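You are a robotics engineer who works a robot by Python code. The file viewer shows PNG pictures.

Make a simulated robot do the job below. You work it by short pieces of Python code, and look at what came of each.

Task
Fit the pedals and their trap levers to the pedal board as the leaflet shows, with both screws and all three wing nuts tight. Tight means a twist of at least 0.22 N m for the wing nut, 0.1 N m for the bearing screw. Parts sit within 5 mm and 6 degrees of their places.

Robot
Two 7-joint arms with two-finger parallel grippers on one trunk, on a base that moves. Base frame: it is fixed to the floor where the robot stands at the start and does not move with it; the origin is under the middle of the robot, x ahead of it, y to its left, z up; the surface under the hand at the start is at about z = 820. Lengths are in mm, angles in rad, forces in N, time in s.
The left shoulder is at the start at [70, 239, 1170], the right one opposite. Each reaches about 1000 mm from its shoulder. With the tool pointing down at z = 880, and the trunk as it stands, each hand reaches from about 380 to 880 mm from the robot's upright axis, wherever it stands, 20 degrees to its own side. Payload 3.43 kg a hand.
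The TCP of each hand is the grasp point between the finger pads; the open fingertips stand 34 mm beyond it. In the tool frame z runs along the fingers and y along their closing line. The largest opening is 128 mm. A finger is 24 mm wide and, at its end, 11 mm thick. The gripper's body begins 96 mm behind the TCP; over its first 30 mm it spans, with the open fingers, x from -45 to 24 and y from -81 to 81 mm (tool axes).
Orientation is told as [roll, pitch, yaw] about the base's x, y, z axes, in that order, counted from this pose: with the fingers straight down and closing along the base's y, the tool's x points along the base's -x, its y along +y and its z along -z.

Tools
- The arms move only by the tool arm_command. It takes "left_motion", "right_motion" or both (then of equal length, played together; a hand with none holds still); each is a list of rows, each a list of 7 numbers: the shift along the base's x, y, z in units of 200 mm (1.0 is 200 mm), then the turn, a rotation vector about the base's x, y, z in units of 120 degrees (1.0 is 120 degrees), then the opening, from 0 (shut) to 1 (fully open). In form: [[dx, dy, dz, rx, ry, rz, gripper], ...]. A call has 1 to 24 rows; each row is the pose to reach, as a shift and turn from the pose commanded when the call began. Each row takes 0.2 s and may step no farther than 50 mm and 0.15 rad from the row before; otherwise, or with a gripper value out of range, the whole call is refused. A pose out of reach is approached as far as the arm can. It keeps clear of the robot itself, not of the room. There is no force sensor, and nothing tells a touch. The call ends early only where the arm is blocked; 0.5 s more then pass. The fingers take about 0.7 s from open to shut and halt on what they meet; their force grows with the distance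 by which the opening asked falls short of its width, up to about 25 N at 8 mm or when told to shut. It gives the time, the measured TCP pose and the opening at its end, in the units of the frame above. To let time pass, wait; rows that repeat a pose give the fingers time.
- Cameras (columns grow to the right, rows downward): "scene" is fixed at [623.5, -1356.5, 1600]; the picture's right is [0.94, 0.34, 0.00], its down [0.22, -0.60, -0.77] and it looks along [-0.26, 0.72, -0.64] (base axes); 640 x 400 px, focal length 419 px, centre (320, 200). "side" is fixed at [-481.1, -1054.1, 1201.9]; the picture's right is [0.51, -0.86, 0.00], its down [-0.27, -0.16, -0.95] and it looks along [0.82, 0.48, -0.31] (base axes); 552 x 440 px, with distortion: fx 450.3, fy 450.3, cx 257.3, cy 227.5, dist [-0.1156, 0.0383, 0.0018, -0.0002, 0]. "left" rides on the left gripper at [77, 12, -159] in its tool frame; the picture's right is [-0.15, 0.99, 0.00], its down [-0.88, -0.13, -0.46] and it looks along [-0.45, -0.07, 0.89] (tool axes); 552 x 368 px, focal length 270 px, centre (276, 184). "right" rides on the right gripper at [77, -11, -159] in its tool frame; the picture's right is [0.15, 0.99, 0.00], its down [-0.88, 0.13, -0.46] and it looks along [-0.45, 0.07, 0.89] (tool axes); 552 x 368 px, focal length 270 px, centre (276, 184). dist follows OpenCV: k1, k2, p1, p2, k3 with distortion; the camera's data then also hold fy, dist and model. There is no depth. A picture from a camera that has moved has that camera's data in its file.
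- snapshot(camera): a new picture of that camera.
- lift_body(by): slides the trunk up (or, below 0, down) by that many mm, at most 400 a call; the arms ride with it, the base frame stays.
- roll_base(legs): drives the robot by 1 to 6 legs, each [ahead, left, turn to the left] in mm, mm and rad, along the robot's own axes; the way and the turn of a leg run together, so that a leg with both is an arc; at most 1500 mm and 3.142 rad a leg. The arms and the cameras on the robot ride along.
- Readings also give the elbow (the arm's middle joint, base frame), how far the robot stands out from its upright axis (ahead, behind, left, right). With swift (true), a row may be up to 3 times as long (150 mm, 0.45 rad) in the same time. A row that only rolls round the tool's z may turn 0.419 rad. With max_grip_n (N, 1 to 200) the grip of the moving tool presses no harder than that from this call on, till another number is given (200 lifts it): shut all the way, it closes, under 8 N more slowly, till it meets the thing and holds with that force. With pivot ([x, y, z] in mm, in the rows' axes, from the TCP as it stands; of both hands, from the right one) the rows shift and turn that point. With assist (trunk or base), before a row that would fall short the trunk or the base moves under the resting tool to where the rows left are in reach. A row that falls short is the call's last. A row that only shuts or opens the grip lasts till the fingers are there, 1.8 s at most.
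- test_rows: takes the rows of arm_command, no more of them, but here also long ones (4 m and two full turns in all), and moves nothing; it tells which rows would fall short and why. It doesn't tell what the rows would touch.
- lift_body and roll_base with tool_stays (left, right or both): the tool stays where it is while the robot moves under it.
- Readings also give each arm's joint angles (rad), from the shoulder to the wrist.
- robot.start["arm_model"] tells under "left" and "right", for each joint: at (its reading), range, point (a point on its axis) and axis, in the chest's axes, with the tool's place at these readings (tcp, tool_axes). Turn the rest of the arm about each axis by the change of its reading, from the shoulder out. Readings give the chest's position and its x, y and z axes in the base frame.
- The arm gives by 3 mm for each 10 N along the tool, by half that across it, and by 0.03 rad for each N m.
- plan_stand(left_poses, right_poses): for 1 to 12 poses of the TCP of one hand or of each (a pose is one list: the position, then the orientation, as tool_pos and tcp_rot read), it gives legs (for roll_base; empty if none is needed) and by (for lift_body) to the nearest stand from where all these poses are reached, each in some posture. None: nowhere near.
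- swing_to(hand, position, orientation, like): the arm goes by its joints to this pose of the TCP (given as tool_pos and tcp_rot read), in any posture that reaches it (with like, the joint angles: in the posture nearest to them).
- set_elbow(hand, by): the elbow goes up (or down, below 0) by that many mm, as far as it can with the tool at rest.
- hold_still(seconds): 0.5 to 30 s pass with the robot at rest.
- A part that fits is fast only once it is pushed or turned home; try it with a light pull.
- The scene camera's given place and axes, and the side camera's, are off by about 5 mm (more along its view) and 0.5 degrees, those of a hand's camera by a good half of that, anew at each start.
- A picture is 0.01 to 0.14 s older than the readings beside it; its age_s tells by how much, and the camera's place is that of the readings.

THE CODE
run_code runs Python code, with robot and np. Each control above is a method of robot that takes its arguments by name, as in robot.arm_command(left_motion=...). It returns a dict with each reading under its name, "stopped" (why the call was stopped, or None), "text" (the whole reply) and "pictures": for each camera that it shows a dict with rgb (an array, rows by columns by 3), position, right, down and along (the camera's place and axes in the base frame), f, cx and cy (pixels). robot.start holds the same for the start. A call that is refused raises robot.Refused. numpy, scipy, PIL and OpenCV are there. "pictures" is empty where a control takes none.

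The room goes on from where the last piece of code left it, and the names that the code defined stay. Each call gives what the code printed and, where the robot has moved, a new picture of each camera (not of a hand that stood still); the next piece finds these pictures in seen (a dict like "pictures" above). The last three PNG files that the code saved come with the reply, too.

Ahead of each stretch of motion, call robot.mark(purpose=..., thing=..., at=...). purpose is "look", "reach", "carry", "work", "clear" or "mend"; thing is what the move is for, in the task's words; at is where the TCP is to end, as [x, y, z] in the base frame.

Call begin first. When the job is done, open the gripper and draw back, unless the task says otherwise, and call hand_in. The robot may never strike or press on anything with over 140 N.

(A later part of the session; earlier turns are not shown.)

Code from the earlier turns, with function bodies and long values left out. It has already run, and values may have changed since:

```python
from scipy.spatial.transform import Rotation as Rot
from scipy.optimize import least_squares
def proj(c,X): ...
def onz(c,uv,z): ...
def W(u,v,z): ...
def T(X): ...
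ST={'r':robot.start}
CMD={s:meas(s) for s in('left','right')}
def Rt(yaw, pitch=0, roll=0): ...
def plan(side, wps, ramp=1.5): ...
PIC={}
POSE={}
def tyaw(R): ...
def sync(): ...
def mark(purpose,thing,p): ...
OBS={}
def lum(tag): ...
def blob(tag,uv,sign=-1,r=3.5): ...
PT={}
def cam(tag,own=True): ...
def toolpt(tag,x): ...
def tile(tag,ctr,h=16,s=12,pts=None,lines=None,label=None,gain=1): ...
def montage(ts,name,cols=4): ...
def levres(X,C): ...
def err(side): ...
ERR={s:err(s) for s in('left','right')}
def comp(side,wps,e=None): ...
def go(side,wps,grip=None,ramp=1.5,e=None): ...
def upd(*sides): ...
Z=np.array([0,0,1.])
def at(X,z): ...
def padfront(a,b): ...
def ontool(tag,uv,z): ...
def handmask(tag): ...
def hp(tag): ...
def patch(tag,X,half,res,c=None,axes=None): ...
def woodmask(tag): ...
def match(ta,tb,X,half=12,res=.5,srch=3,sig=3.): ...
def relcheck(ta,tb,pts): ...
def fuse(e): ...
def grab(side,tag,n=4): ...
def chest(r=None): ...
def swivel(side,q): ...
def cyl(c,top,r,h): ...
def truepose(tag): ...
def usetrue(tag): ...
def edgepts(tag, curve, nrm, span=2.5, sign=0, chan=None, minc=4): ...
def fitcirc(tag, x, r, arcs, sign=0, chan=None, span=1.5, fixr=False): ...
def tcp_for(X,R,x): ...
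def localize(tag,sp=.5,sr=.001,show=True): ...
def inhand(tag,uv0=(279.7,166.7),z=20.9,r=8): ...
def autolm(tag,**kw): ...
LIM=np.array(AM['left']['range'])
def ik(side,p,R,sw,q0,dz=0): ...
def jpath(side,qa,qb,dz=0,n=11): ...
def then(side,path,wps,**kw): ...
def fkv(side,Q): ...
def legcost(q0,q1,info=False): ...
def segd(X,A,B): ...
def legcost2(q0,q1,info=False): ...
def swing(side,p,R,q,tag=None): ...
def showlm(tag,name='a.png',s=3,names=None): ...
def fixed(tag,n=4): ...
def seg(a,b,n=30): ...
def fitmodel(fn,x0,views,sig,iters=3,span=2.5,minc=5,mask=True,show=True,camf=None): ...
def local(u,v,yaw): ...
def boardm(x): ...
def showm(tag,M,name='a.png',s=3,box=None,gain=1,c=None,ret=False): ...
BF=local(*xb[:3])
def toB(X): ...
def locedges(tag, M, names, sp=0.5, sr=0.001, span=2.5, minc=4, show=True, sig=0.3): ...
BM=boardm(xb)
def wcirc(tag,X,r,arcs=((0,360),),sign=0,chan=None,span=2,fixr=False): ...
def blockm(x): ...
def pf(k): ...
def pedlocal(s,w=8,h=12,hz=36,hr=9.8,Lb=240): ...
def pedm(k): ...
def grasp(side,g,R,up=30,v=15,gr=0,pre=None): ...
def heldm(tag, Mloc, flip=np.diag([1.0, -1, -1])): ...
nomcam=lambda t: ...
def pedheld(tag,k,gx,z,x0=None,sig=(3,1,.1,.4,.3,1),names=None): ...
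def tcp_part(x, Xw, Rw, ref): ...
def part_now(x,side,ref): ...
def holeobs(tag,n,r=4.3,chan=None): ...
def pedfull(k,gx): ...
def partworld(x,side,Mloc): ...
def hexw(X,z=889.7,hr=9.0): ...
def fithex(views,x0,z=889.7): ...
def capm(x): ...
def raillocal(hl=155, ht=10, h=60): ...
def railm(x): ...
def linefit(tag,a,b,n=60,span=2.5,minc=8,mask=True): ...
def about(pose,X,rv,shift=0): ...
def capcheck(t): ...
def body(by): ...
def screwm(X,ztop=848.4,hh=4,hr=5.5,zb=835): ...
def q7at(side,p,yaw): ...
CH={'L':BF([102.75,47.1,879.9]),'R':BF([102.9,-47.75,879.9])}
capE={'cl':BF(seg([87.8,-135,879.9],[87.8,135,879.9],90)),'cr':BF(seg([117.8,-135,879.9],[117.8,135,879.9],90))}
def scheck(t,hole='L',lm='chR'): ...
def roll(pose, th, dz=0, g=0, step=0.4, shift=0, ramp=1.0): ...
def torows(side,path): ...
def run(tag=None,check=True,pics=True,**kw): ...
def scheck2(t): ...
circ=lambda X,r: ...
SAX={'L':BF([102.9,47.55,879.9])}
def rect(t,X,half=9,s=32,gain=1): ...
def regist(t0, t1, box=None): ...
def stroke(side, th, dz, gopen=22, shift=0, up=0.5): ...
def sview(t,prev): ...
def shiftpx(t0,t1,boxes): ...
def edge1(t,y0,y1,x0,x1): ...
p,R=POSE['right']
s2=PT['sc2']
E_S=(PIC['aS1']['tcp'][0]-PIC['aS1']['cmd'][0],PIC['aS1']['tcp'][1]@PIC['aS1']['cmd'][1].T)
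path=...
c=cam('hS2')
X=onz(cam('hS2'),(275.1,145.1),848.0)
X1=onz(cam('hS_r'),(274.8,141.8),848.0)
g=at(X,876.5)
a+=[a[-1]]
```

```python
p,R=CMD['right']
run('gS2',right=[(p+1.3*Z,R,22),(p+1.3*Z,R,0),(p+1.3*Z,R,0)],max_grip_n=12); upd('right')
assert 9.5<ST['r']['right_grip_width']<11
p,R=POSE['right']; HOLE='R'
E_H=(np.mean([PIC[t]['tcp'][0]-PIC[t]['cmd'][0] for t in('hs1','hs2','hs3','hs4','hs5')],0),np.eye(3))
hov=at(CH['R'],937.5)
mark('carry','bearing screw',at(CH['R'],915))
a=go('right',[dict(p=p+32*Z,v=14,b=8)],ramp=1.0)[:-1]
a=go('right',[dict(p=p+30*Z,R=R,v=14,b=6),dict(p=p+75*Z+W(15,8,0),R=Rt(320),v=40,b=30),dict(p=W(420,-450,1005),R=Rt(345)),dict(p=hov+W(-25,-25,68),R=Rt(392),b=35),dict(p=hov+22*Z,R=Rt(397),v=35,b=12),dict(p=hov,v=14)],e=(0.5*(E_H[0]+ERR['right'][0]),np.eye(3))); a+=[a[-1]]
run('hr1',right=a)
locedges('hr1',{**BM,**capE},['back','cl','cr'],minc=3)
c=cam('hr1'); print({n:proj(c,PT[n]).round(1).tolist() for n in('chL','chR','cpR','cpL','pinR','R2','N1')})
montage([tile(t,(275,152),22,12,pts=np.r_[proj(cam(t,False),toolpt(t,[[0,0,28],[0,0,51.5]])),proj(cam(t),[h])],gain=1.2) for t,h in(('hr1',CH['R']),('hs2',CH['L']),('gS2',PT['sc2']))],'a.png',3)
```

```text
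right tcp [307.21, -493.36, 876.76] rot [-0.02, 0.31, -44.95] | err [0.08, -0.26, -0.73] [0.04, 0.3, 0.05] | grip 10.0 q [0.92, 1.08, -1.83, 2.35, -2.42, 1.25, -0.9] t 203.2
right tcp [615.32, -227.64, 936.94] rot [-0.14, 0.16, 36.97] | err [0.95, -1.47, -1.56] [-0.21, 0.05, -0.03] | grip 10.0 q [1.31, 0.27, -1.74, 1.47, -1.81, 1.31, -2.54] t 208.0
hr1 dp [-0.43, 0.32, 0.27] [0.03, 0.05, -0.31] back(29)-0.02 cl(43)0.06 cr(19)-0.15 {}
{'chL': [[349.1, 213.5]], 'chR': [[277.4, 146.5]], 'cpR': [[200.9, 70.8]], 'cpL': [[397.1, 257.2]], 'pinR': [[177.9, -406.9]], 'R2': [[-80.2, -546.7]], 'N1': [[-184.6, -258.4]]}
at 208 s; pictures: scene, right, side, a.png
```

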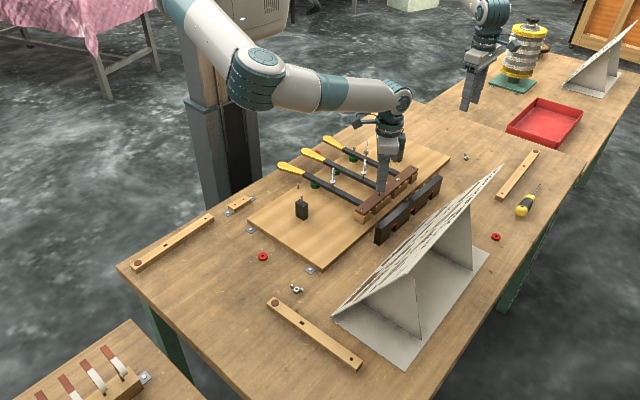

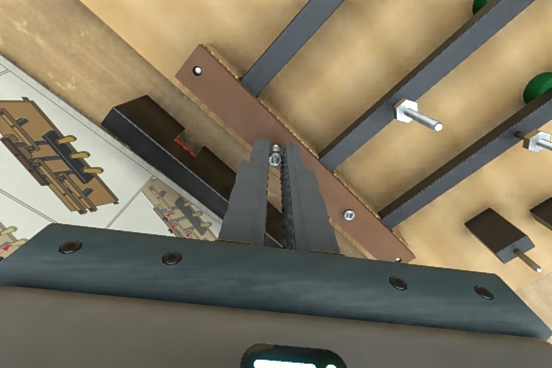

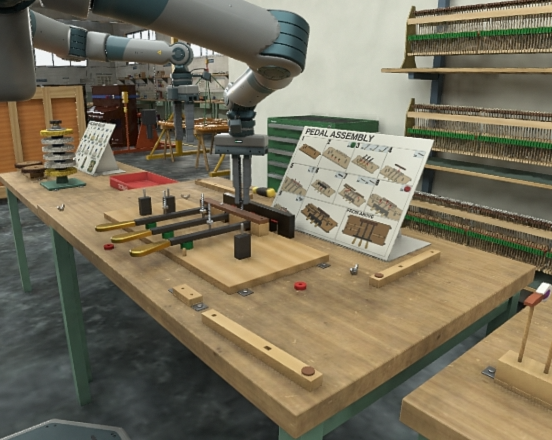

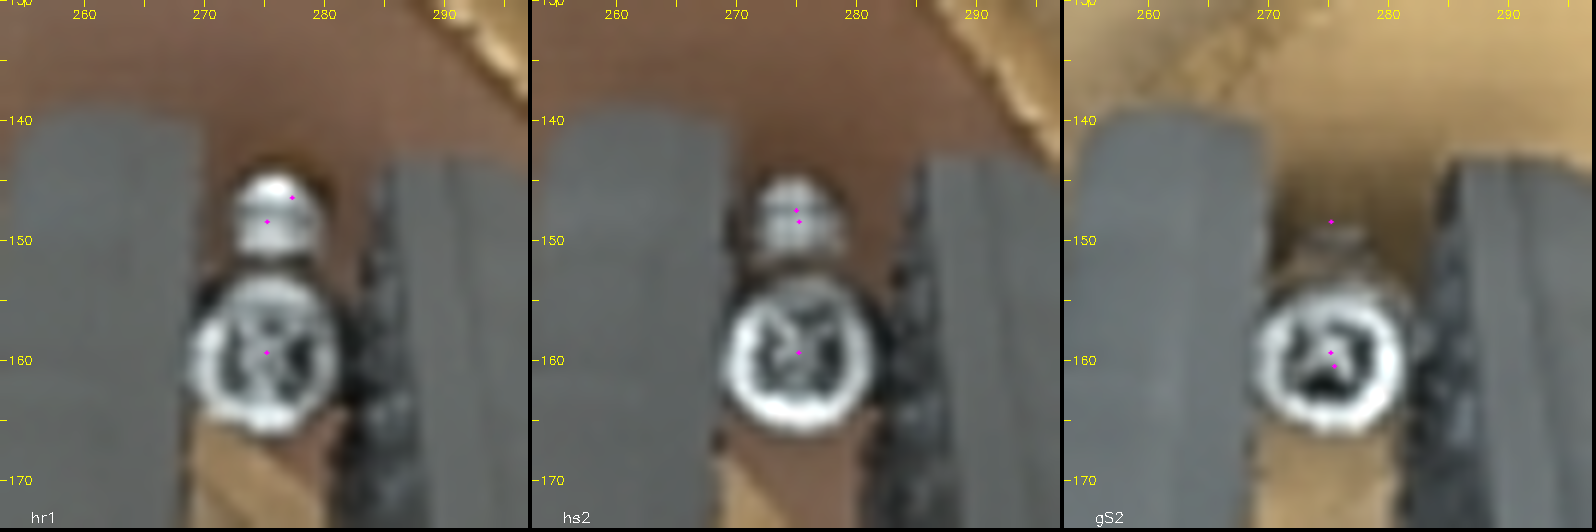

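```python
c=cam('hr1'); Xh=onz(c,(276.6,146.7),879.9); p,R=POSE['right']; tip=ontool('hr1',(276.0,148.3),51.5); print(toB(Xh),tip,toB(p+R@tip))
d=Xh-(p+R@tip); d[2]=0; print(T(d))
pc,Rc=CMD['right']
a=plan('right',[dict(p=pc+d-2*Z,v=4,b=1),dict(p=pc+d-(p[2]-922)*Z,v=4)],1.0)
run('hr2',right=a); locedges('hr2',{**BM,**capE},['back','cl','cr'],minc=3)
montage([tile(t,(275,152),22,12,pts=np.r_[proj(cam(t,False),toolpt(t,[[0,0,28],[0,0,51.5]])),proj(cam(t),[h])],gain=1.2) for t,h in(('hr1',Xh),('hr2',Xh),('hs3',CH['L']))],'a.png',3)
```

```text
[103.5 -48.1 879.9] [ 0.2  0.6 51.5] [103.4 -48.8 885.4]
[0.  0.7 0. ]
right tcp [615.99, -225.96, 922.44] rot [-0.2, 0.19, 36.93] | err [1.59, -0.54, -1.19] [-0.28, 0.03, -0.07] | grip 10.0 q [1.29, 0.26, -1.75, 1.44, -1.82, 1.29, -2.55] t 209.4
hr2 dp [-0.31, 0.27, 0.16] [0.02, 0.03, -0.13] back(29)-0.22 cl(31)-0.02 cr(21)0.06 {}
at 209 s; pictures: scene, right, side, a.png
```

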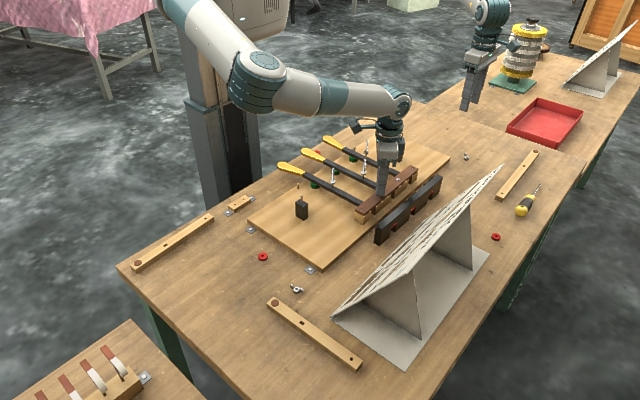

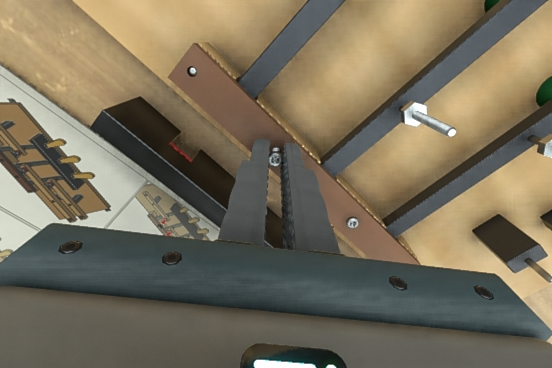

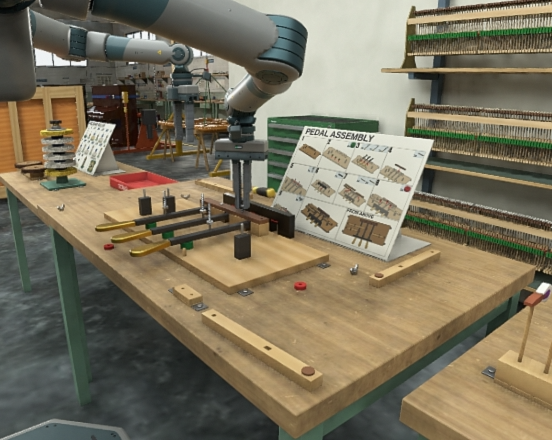

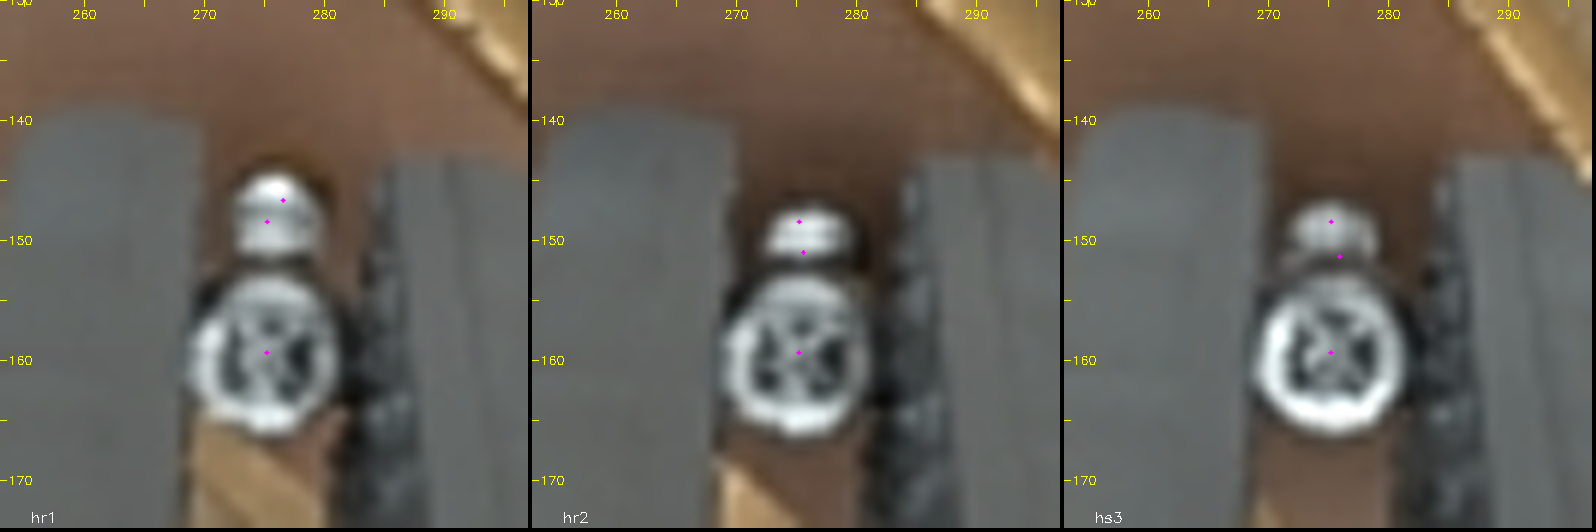

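```python
p,R=POSE['right']; SAX['R']=BF([103.2,-47.9,879.9]); pc,Rc=CMD['right']
d=SAX['R']-(p+R@[0,0.2,34]); d[2]=915.6-p[2]; print(T(d))
mark('work','bearing screw',at(SAX['R'],914.5))
a=plan('right',[dict(p=pc+d,v=3.5)],1.0); a+=[a[-1]]
run('hr3',right=a); locedges('hr3',{**BM,**capE},['back','cl','cr'],minc=3)
a=roll(CMD['right'],5.498,dz=1.0,g=0,shift=W(0.3,0.4,0)); a+=[a[-1]]
run('tr1',right=a); locedges('tr1',{**BM,**capE},['back','cl','cr'],minc=3)
montage([tile(t,(275,156),16,14,pts=np.r_[proj(cam(t,False),toolpt(t,[[0,0,28]])),proj(cam(t),[h])],gain=1.1) for t,h in(('hr2',SAX['R']),('hr3',SAX['R']),('tr1',SAX['R']),('hs4',SAX['L']),('hs5',SAX['L']),('ts1',SAX['L']))],'a.png',3)
```

```text
[-1.2 -0.6 -6.8]
right tcp [613.94, -226.55, 916.15] rot [-0.16, 0.15, 36.92] | err [0.71, -0.49, -0.64] [-0.22, 0.02, -0.08] | grip 10.1 q [1.28, 0.26, -1.76, 1.44, -1.83, 1.28, -2.55] t 210.4
hr3 dp [-0.52, 0.34, 0.38] [0.01, 0.01, -0.1] back(29)-0.31 cl(35)0.18 cr(20)0.10 {}
right tcp [615.03, -226.9, 915.13] rot [-0.12, -0.12, 82.05] | err [1.49, -1.25, -0.65] [0.1, -0.13, 0.06] | grip 10.0 q [0.83, 0.18, -1.02, 1.43, -2.36, 1.75, 2.67] t 213.9
tr1 dp [0.42, 0.01, -0.02] [0.0, -0.01, -0.01] back(19)0.05 cl(23)-0.16 cr(18)-0.05 {}
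at 214 s; pictures: scene, right, side, a.png
```

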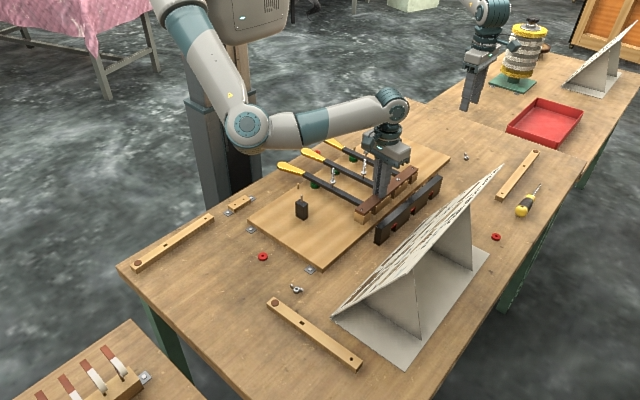

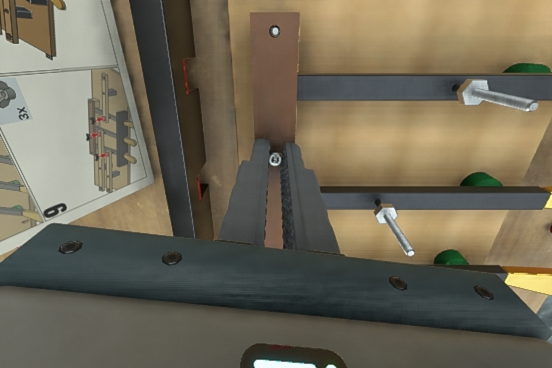

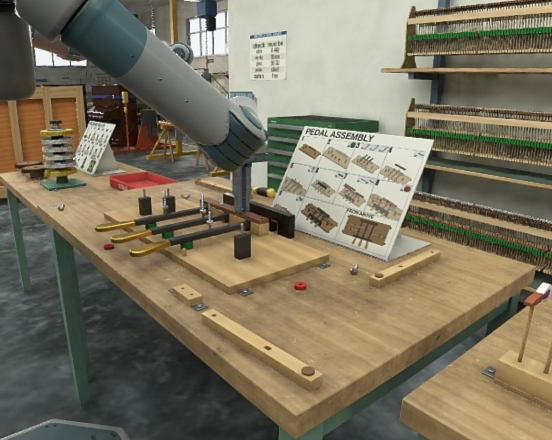

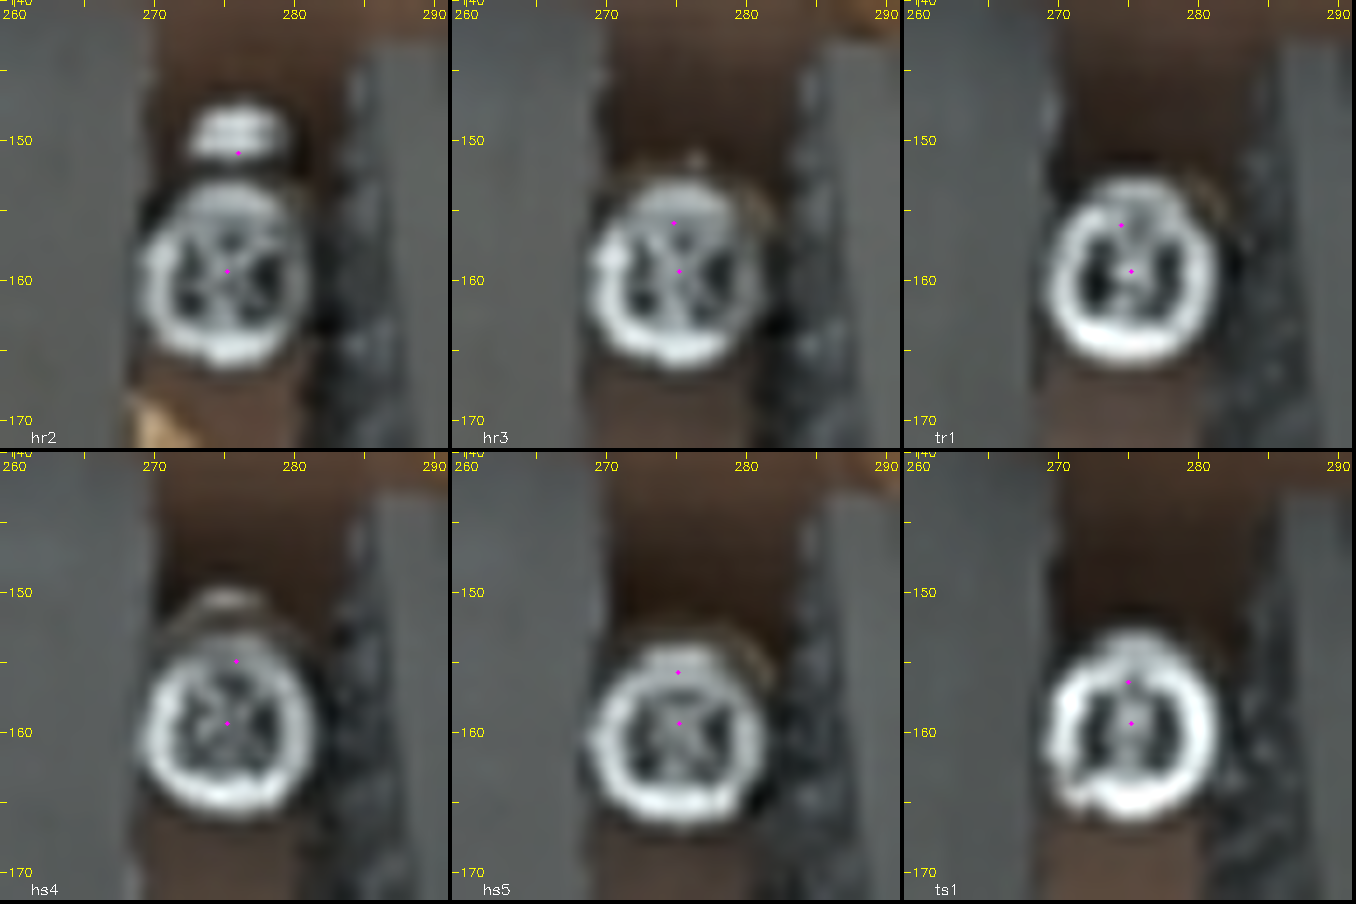

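```python
p,R=CMD['right']
run('ro1',right=[(p-0.4*Z,R,22)],max_grip_n=200); locedges('ro1',{**BM,**capE},['back','cl','cr'],minc=3,show=False)
for k in(2,3,4,5):
    run(f'ro{k}',right=stroke('right',5.498,0.0,shift=W(-0.3,-0.4,0),up=0.9))
    locedges(f'ro{k}',{**BM,**capE},['back','cl','cr'],minc=3,show=False)
ks=['ro1','ro2','ro3','ro4','ro5']
for k in ks: autolm(k,cpR=4); locedges(k,{**BM,**capE},['back','cl','cr'],minc=3)
montage([rect(k,at(SAX['R'],885),s=20) for k in ks]+[rect(k,at(PT['cpR'],879.9),s=20) for k in ks],'n.png',5)
```

```text
right tcp [615.37, -226.93, 914.94] rot [-0.03, -0.03, 82.03] | err [1.83, -1.27, -0.44] [0.02, -0.03, 0.04] | grip 22.2 q [0.84, 0.18, -1.03, 1.43, -2.36, 1.75, 2.67] t 214.5
right tcp [615.12, -225.94, 914.54] rot [0.04, 0.08, 81.92] | err [1.58, -0.29, -0.85] [-0.08, 0.05, -0.07] | grip 21.4 q [0.86, 0.19, -1.06, 1.43, -2.33, 1.74, 2.69] t 222.7
right tcp [615.95, -225.94, 914.07] rot [0.02, -0.04, 81.99] | err [2.41, -0.29, -1.32] [0.04, 0.01, 0.01] | grip 21.8 q [0.86, 0.19, -1.06, 1.43, -2.33, 1.74, 2.69] t 231.0
right tcp [616.18, -227.45, 914.61] rot [0.11, 0.36, 82.0] | err [2.64, -1.8, -0.78] [-0.34, 0.15, 0.01] | grip 21.6 q [0.86, 0.19, -1.07, 1.42, -2.32, 1.74, 2.7] t 239.0
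right tcp [616.04, -226.86, 914.13] rot [0.08, 0.4, 81.85] | err [2.5, -1.2, -1.26] [-0.39, 0.13, -0.13] | grip 21.7 q [0.88, 0.2, -1.1, 1.42, -2.3, 1.72, 2.71] t 247.1
ro1 dp [0.56, 0.94, 0.73] [0.04, -0.03, -0.01] back(17)-0.10 cl(25)0.09 cr(20)0.09 {'cpR': [0.9, 0.3]}
ro2 dp [-0.18, 0.31, 0.29] [0.02, 0.02, -0.01] back(17)-0.00 cl(23)0.16 cr(24)-0.01 {'cpR': [0.9, 0.1]}
ro3 dp [0.83, 0.17, 0.09] [0.01, -0.01, -0.03] back(17)-0.11 cl(24)-0.02 cr(24)-0.04 {'cpR': [1.1, 0.1]}
lost cpR
ro4 dp [0.56, -0.07, 0.14] [0.0, -0.02, -0.02] back(18)0.01 cl(23)-0.01 cr(23)-0.06 {}
ro5 dp [0.64, 1.44, 0.56] [0.04, -0.01, -0.03] back(16)0.02 cl(25)0.09 cr(29)-0.05 {'cpR': [0.9, 0.3]}
at 247 s; pictures: scene, right, side, n.png
```

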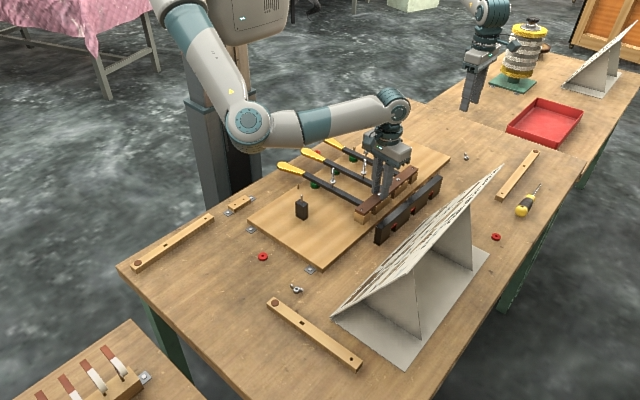

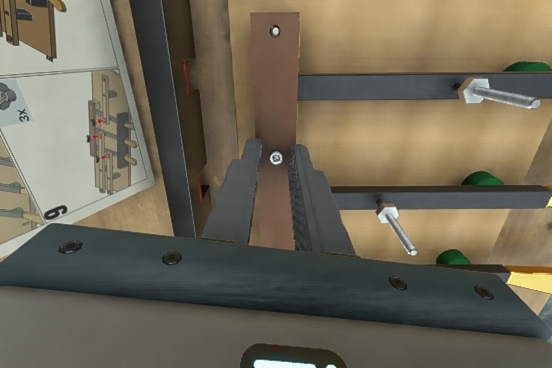

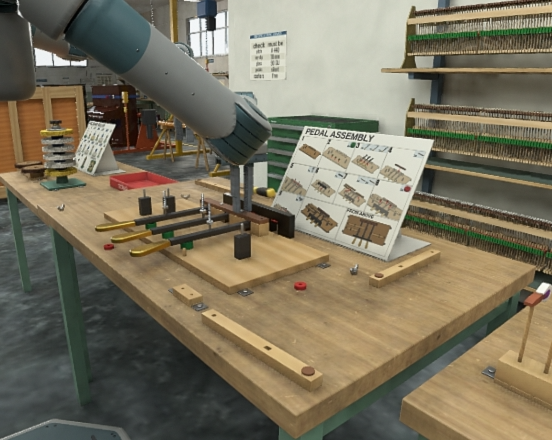

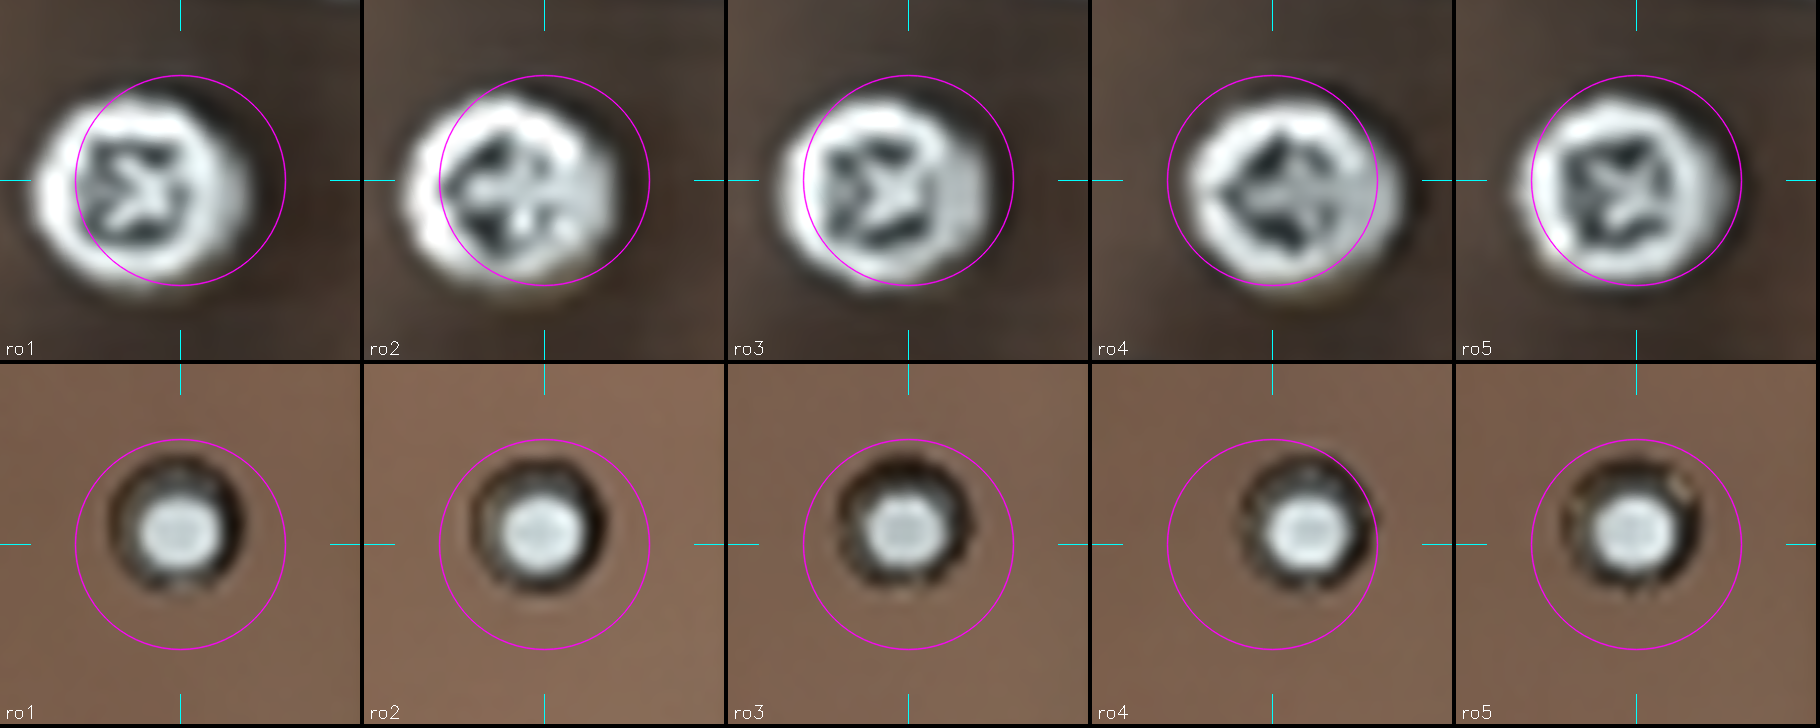

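```python
a=stroke('right',5.498,0.0,shift=W(-0.6,-0.4,0),up=0.6)
a=[(p+W(-0.5,0,0)*min(1,i/5),R,g) for i,(p,R,g) in enumerate(a)]
run('rs6',right=a[:-1]); grab('right','rs6',8)
run('ro6',right=a[-1:]); grab('right','ro6',8); regist('rs6','ro6')
R=CMD['right'][1]
for t in('tr1','ro1','rs6','ro6'): print(t,PIC[t]['q'][6],np.degrees(T(Rot.from_matrix(PIC[t]['raw'][1]@R.T).as_rotvec())).round(2).tolist(),np.degrees(T(Rot.from_matrix(PIC[t]['pose'][1]@R.T).as_rotvec())).round(2).tolist())
ks=['ro3','ro4','ro5','rs6','ro6']
for k in ks[1:]:
    q=blob(k,blob(k,proj(cam(k),PT['cpR'])[0]+[-1,-1],1,4),1,4); OBS[k,'cpR']=(q,.35); locedges(k,{**BM,**capE},['back','cl','cr'],minc=3)
montage([rect(k,at(SAX['R'],885),s=20) for k in ks]+[rect(k,at(PT['cpR'],879.9),s=20) for k in ks],'a.png',5)
```

```text
right tcp [614.1, -226.48, 914.59] rot [-0.17, 0.05, 82.04] | err [1.06, -0.83, -0.8] [-0.08, -0.17, 0.05] | grip 9.3 q [0.88, 0.2, -1.1, 1.43, -2.3, 1.71, 2.71] t 254.6
right tcp [614.5, -225.55, 914.0] rot [-0.12, 0.07, 81.84] | err [1.46, 0.11, -1.39] [-0.09, -0.11, -0.15] | grip 22.3 q [0.88, 0.2, -1.1, 1.43, -2.3, 1.71, 2.71] t 255.3
rs6 -> ro6 hand moved [-0.36, 0.09, -0.96] turned [-0.107, 0.14, -0.268] n 228 rms 0.142
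tr1 2.67 [0.12, -0.02, 0.01] [0.08, -0.24, 0.12]
ro1 2.67 [0.06, 0.05, -0.04] [-0.02, -0.11, 0.12]
rs6 2.712 [-0.02, -0.18, -0.01] [-0.14, -0.15, 0.12]
ro6 2.714 [-0.15, -0.04, -0.12] [-0.02, -0.17, -0.17]
ro4 dp [0.52, 1.52, 0.65] [0.04, -0.01, -0.04] back(16)-0.11 cl(23)0.04 cr(22)0.04 {'cpR': [0.9, 0.3]}
ro5 dp [0.66, 1.43, 0.57] [0.04, -0.01, -0.03] back(16)0.05 cl(25)0.09 cr(29)-0.10 {'cpR': [0.9, 0.3]}
rs6 dp [-0.32, 0.75, 0.3] [0.03, 0.02, -0.0] back(19)0.05 cl(24)-0.09 cr(19)0.04 {'cpR': [0.7, 0.2]}
ro6 dp [0.42, 0.01, 0.08] [0.0, -0.02, -0.03] back(17)-0.10 cl(25)-0.04 cr(19)0.11 {'cpR': [1.1, 0.0]}
at 255 s; pictures: scene, side, a.png
```

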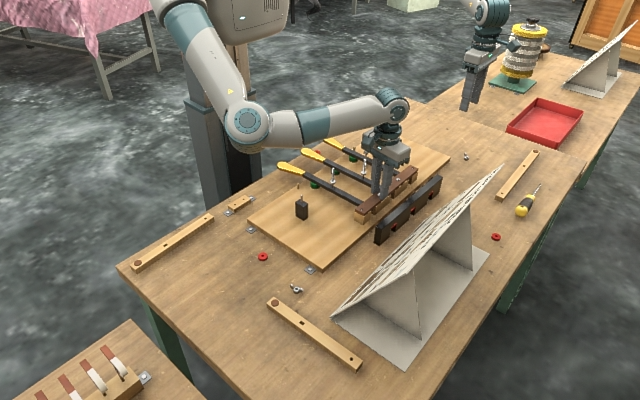

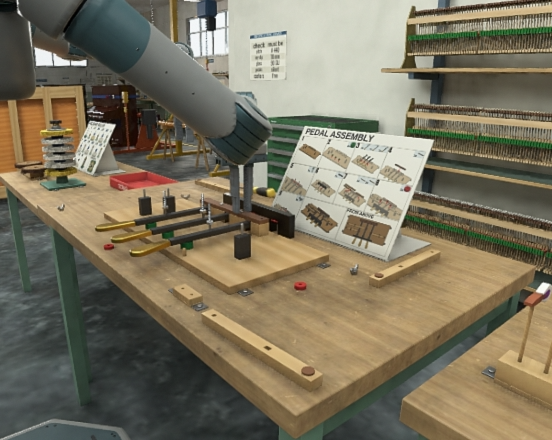

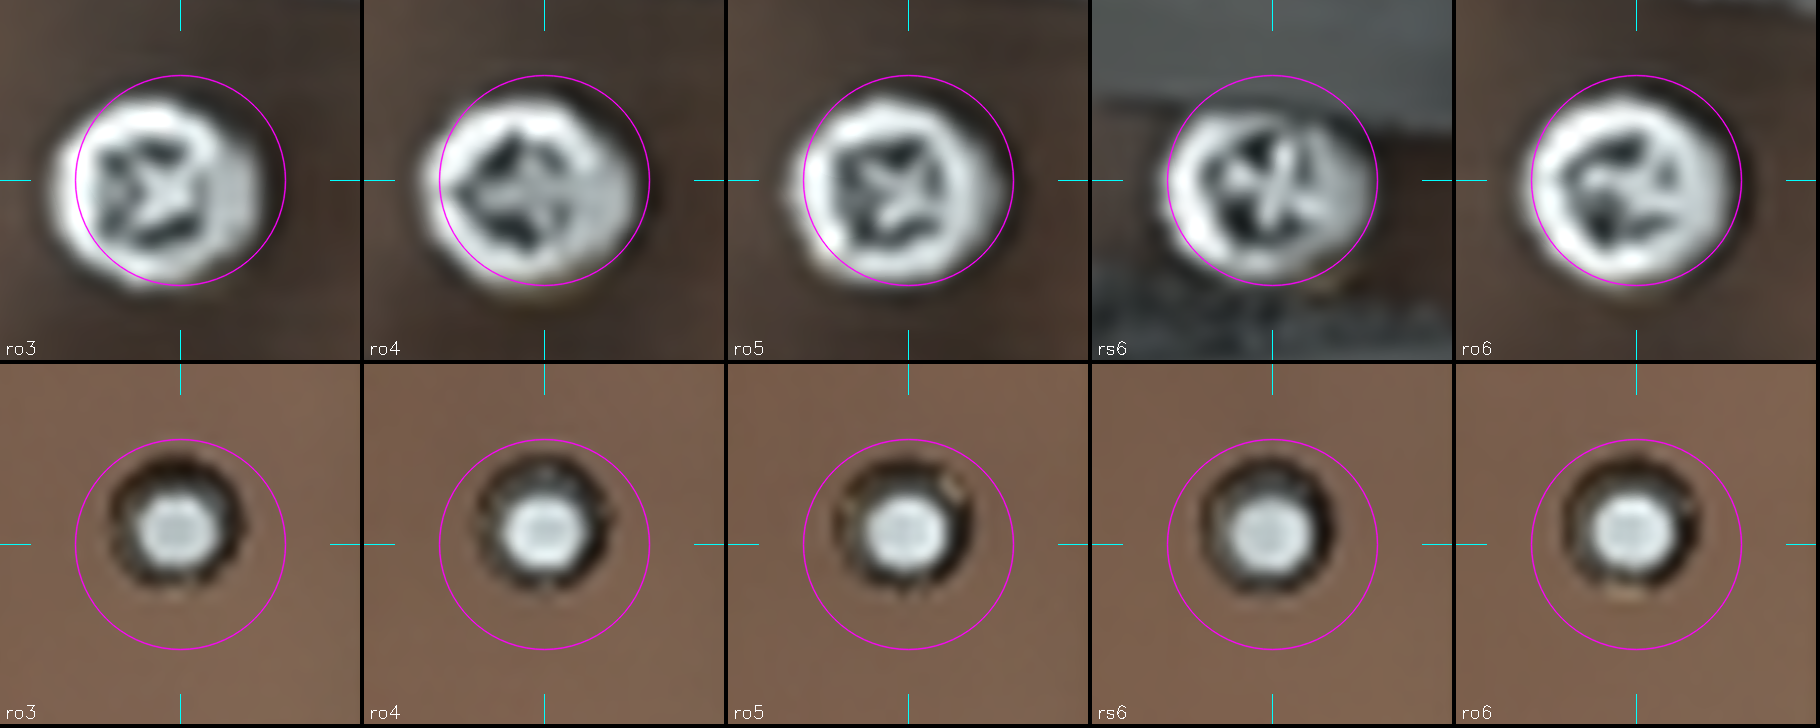

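```python
pc,Rc=CMD['right']
a=roll((pc,Rc),-1.2,g=22,shift=W(0.3,-0.6,-0.3)); a+=[(a[-1][0],a[-1][1],0)]
a+=roll(a[-1][:2],1.2,g=0,step=.25)
run('rs7',right=a); grab('right','rs7',8)
pc,Rc=CMD['right']
run('rp7',right=[(pc+k*Z,Rc,0) for k in(3,6,8)]); grab('right','rp7',8); regist('rs7','rp7')
print(ST['r']['text'][:600])
montage([tile(t,(275,156),20,14) for t in('rs6','rs7','rp7')],'b.png',3)
```

```text
right tcp [614.43, -226.4, 913.75] rot [0.09, 0.07, 82.01] | err [1.1, -0.15, -1.33] [-0.06, 0.1, 0.02] | grip 9.3 q [0.88, 0.21, -1.11, 1.43, -2.29, 1.71, 2.71] t 258.7
right tcp [615.38, -226.06, 922.48] rot [-0.06, 0.01, 81.87] | err [2.04, 0.19, -0.6] [-0.02, -0.06, -0.11] | grip 0.0 q [0.89, 0.21, -1.1, 1.44, -2.28, 1.72, 2.72] t 260.0
rs7 -> rp7 hand moved [-0.52, 0.16, 8.89] turned [0.16, -0.426, -0.384] n 176 rms 0.36
time: 260.0
left_tool_pos: [667.2, -105.4, 1060.2]
left_tcp_rot: [0.002, 0.006, 2.758]
left_grip_width: 60.1
left_joint angles: [1.415, 0.855, -1.564, 1.55, -1.679, 1.45, 0.703]
left_elbow: [476.1, 175.0, 1340.9]
right_tool_pos: [485.6, -439.9, 923.1]
right_tcp_rot: [-0.002, 0.0, 1.044]
right_grip_width: 0.0
right_joint angles: [0.887, 0.208, -1.101, 1.442, -2.283, 1.721, 2.721]
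right_elbow: [194.0, -616.0, 1132.8]
right joints allow a turn about the tool's z of: [0.698, -5.934]
trunk travel left (down, up): [-867.0, 73.0]
robot x, y, heading: [-75.0, -183.4, -0.388]
stands out: [756.0, 299.0,
at 260 s; pictures: scene, right, side, b.png
```

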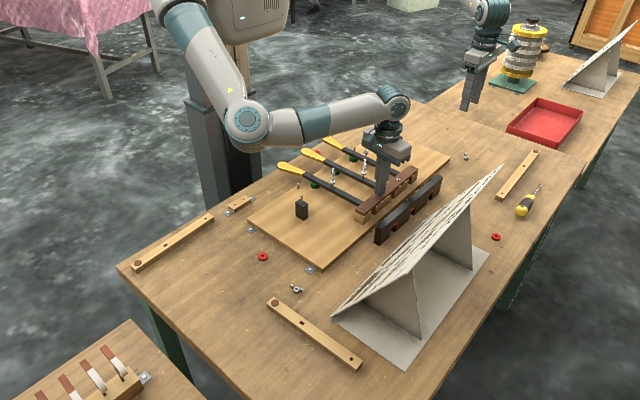

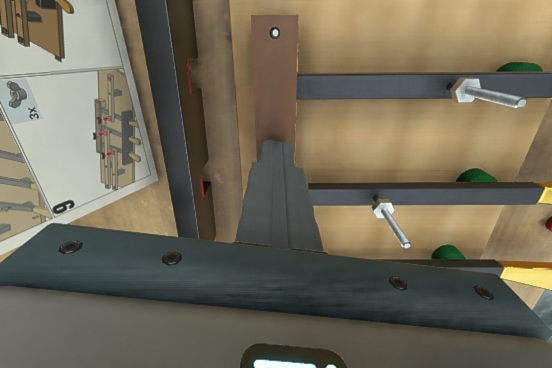

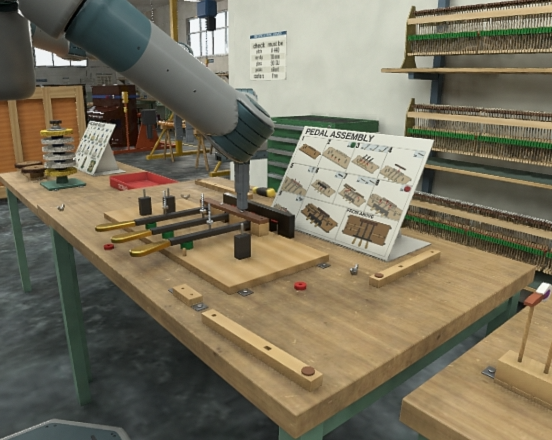

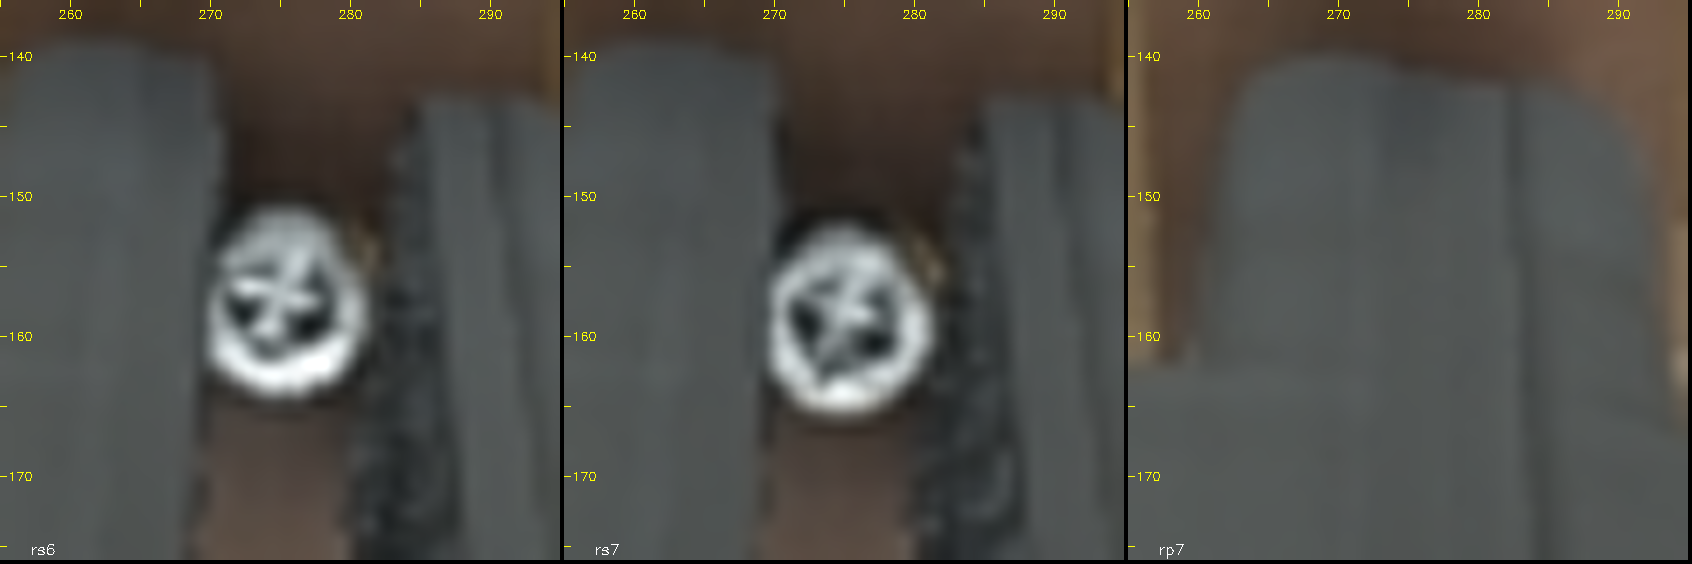

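```python
print(T(PT['sdh']),T(PT['sdt']),[k for k in OBS if k[1] in('sdh','sdt')])
Xd=W(921,115,836); L=[]
for t,e in PIC.items():
    cc=cam(t)
    if (Xd-cc['position'])@cc['along']>50:
        q=proj(cc,Xd)[0]
        if 0<q[0]<e['pic']['rgb'].shape[1] and 0<q[1]<(260 if e['cam'] in('left','right') else 400): L.append((np.linalg.norm(Xd-cc['position']),t,q))
L.sort(key=lambda a:a[0]); print([(round(a),b,q.round()) for a,b,q in L][:14])
montage([tile(t,q,90,5) for a,t,q in L[:2]]+[tile('scene4',proj(cam('scene4'),Xd)[0],30,15)],'a.png',2)
print(LIM)
```

```text
[923.9  37.7 851.4] [918.8 226.  825.4] [('hP_l', 'sdh'), ('hP_l', 'sdt'), ('hL1', 'sdt'), ('hovG_l', 'sdt'), ('scene', 'sdh'), ('scene', 'sdt')]
[(246, 'gP_l', array([ 67., 169.])), (311, 'hP_l', array([122., 135.])), (369, 'hL1', array([107.,  68.])), (735, 'stand_l', array([446., 257.])), (1387, 'scene', array([530., 198.])), (1387, 'scene2', array([530., 198.])), (1387, 'scene3', array([530., 198.])), (1387, 'scene4', array([530., 198.])), (1640, 'side', array([256., 190.])), (1640, 'side2', array([256., 190.])), (1640, 'side3', array([256., 190.])), (1640, 'side4', array([256., 190.])), (1640, 'side5', array([256., 190.]))]
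[[-1.2  3. ]
 [-0.4  2.6]
 [-2.6  2.6]
 [ 0.   2.5]
 [-2.9  2.9]
 [-2.   2. ]
 [-3.   3. ]]
at 260 s; pictures: a.png
```

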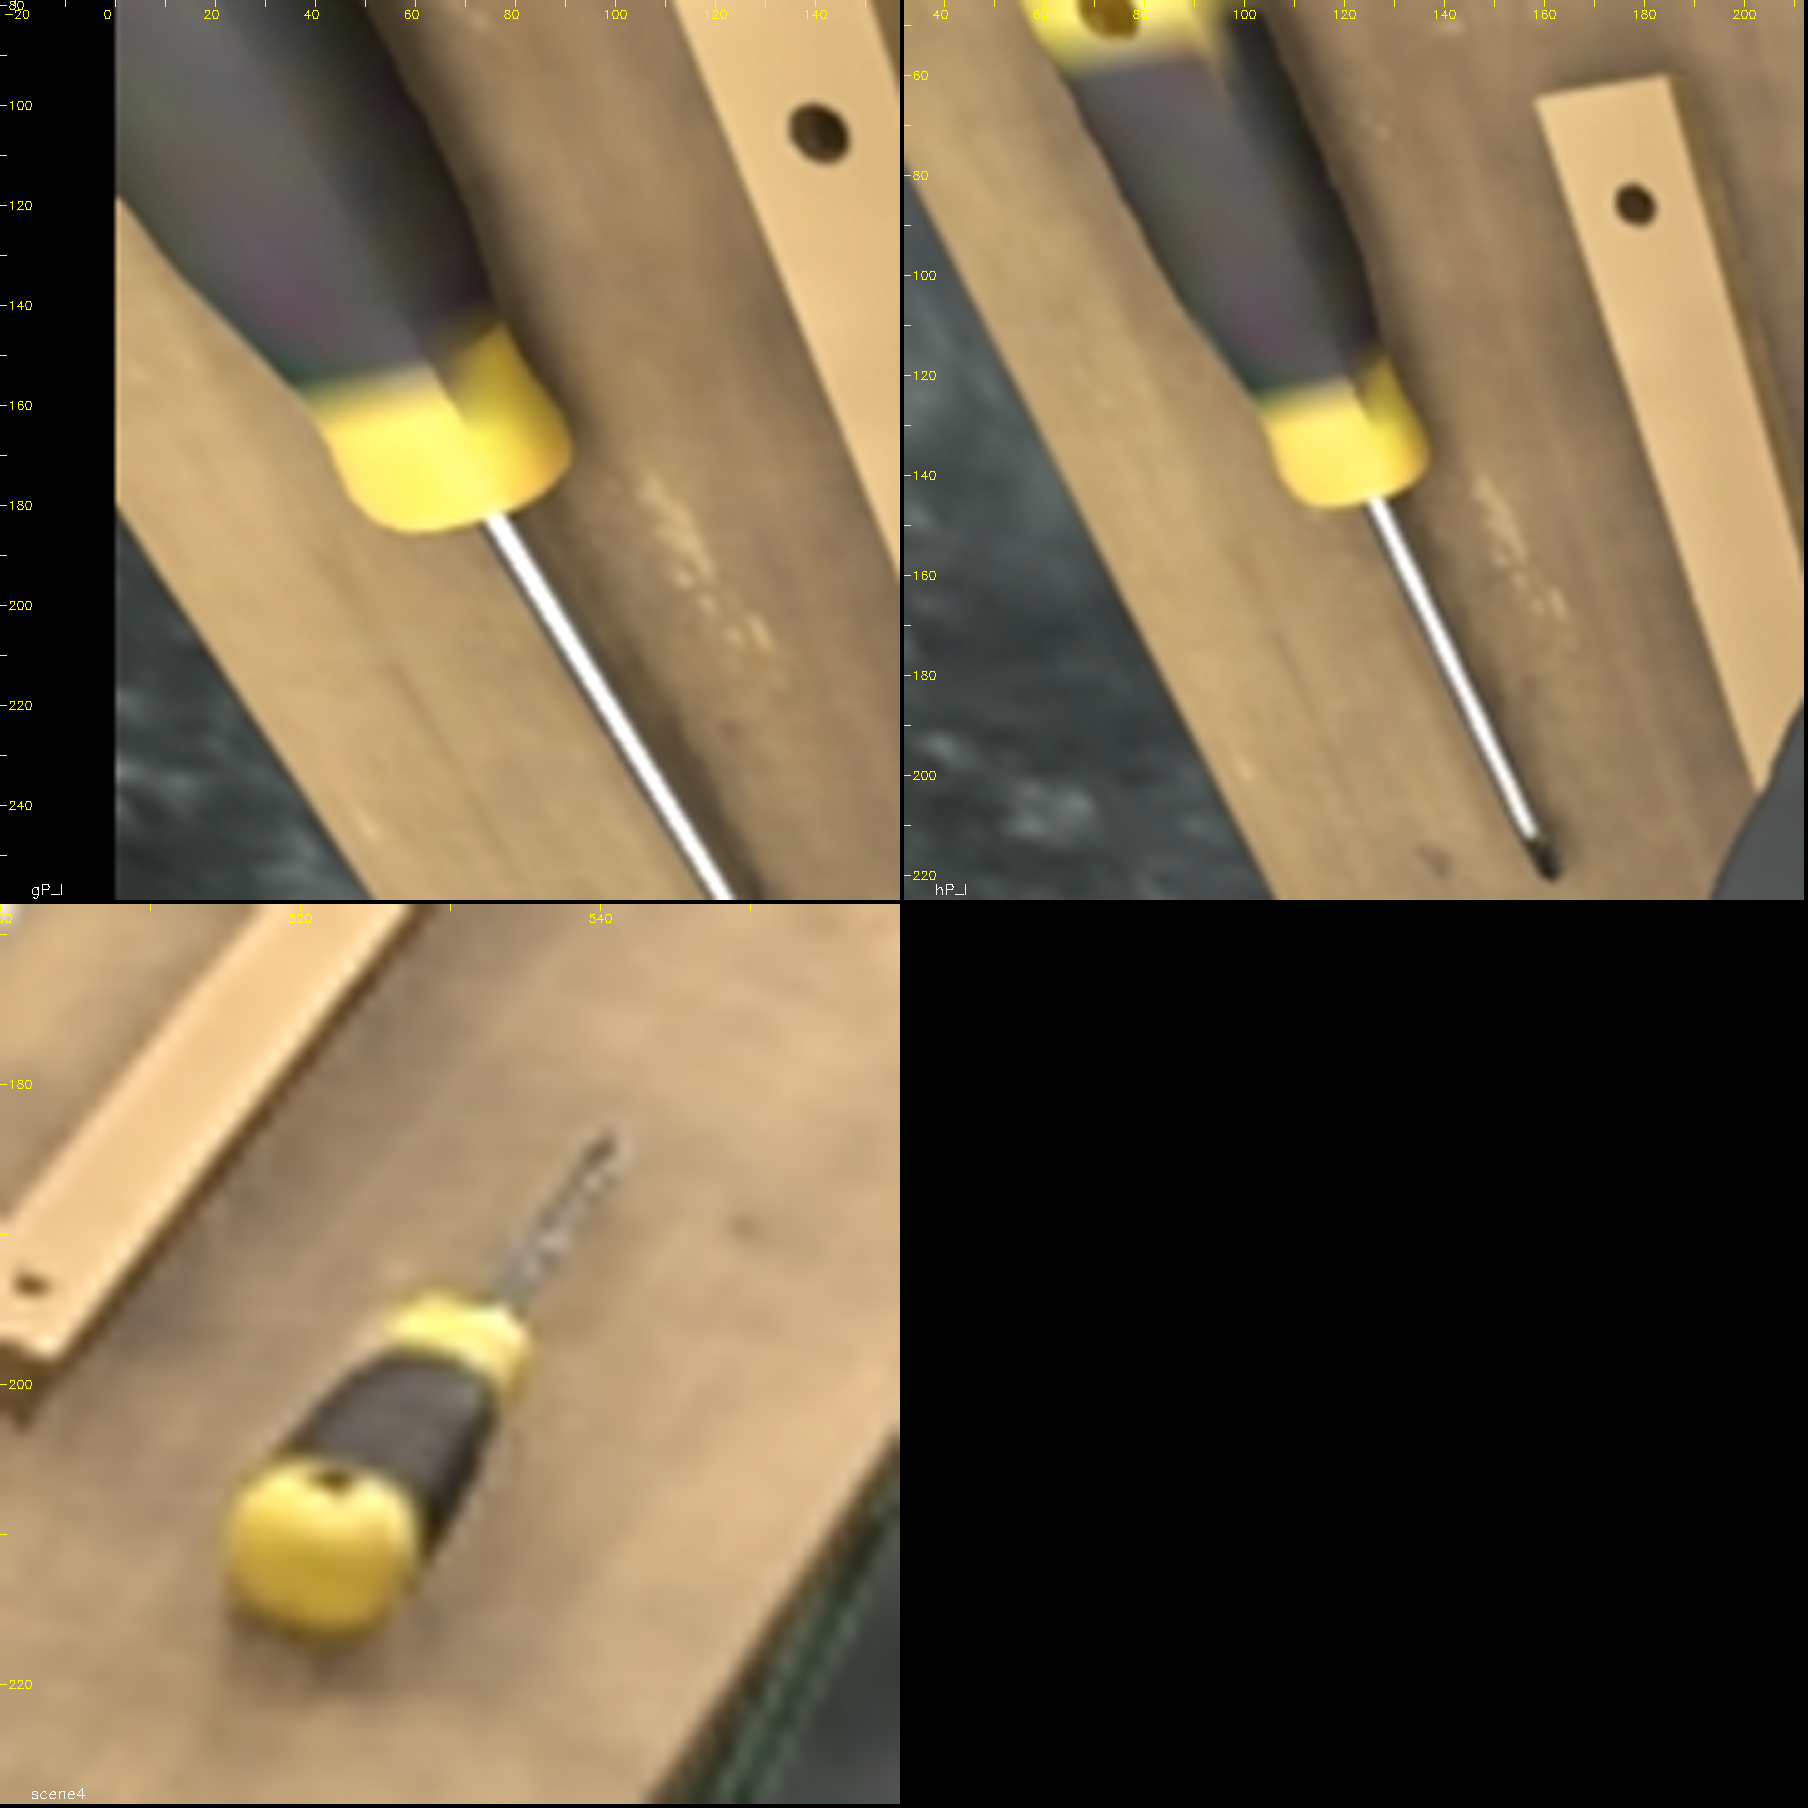

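```python
from scipy.ndimage import map_coordinates
def ridge(t,q0,q1,n=20,w=5,sg=1):
    q0=np.array(q0,float);q1=np.array(q1,float); d=(q1-q0)/np.linalg.norm(q1-q0); nr=np.array([-d[1],d[0]]); o=[]; s=np.arange(-w,w+.01,.2)
    for k in np.linspace(0,1,n):
        c=q0+(q1-q0)*k; P=c+s[:,None]*nr; v=sg*map_coordinates(lum(t).astype(float),[P[:,1]-.5,P[:,0]-.5],order=1)
        v=np.clip(v-(v.max()+max(v[0],v[-1]))/2,0,None); 
        if v.sum()>0: o.append(c+nr*(v@s)/v.sum())
    return np.array(o)
obs={'gP_l':ridge('gP_l',(78,185),(120,255)),'hP_l':ridge('hP_l',(127.5,147),(156,209))}
def fl(x):
    A=W(x[0],135,x[1]);B=W(x[2],226,x[3]); r=[]
    for t,q in obs.items():
        a,b=proj(cam(t),[A,B]); d=(b-a)/np.linalg.norm(b-a); r.append(((q-a)@[-d[1],d[0]])/.3/2)
    return np.r_[np.concatenate(r),(x[2]-918.8)/.7,(x[3]-825.4)/.7]
r=least_squares(fl,[921,830,918.8,825.4]); print(r.x,np.std(r.fun),np.sqrt(np.diag(np.linalg.inv(r.jac.T@r.jac))))
A=W(r.x[0],135,r.x[1]);B=W(r.x[2],226,r.x[3]); dA=(B-A)/np.linalg.norm(B-A); print(T(dA), T(B-206*dA))
def drv(B,dA,up=Z,prof=((206,10),(200,15),(185,16),(150,16.5),(115,11.5),(100,11),(92,10))):
    y=np.cross(up,dA); y/=np.linalg.norm(y); z=np.cross(dA,y); M={'ax':np.array([B-k*dA for k in np.linspace(0,206,20)])}
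    for s in(1,-1):
        M[f'y{s}']=np.array([B-k*dA+s*r*y for k,r in prof]); M[f'z{s}']=np.array([B-k*dA+s*r*z for k,r in prof])
    for k,r in prof: M[f'c{k}']=np.array([B-k*dA+r*(np.sign(np.cos(a))*abs(np.cos(a))**.6*y+np.sign(np.sin(a))*abs(np.sin(a))**.6*z) for a in np.linspace(0,2*np.pi,40)])
    return M
M=drv(B,dA)
montage([showm('hP_l',M,s=4,box=(20,0,220,240),ret=True),showm('gP_l',M,s=4,box=(0,20,200,260),ret=True),showm('scene4',M,s=16,box=(505,170,555,230),ret=True)],'a.png',3)
```

```text
[921.3 833.5 919.4 826.1] 0.27763167223489066 [0.8 0.9 0.5 0.5]
[-0.   1.  -0.1] [923.7  20.7 842.8]
at 260 s; pictures: none, as the robot has not moved
```

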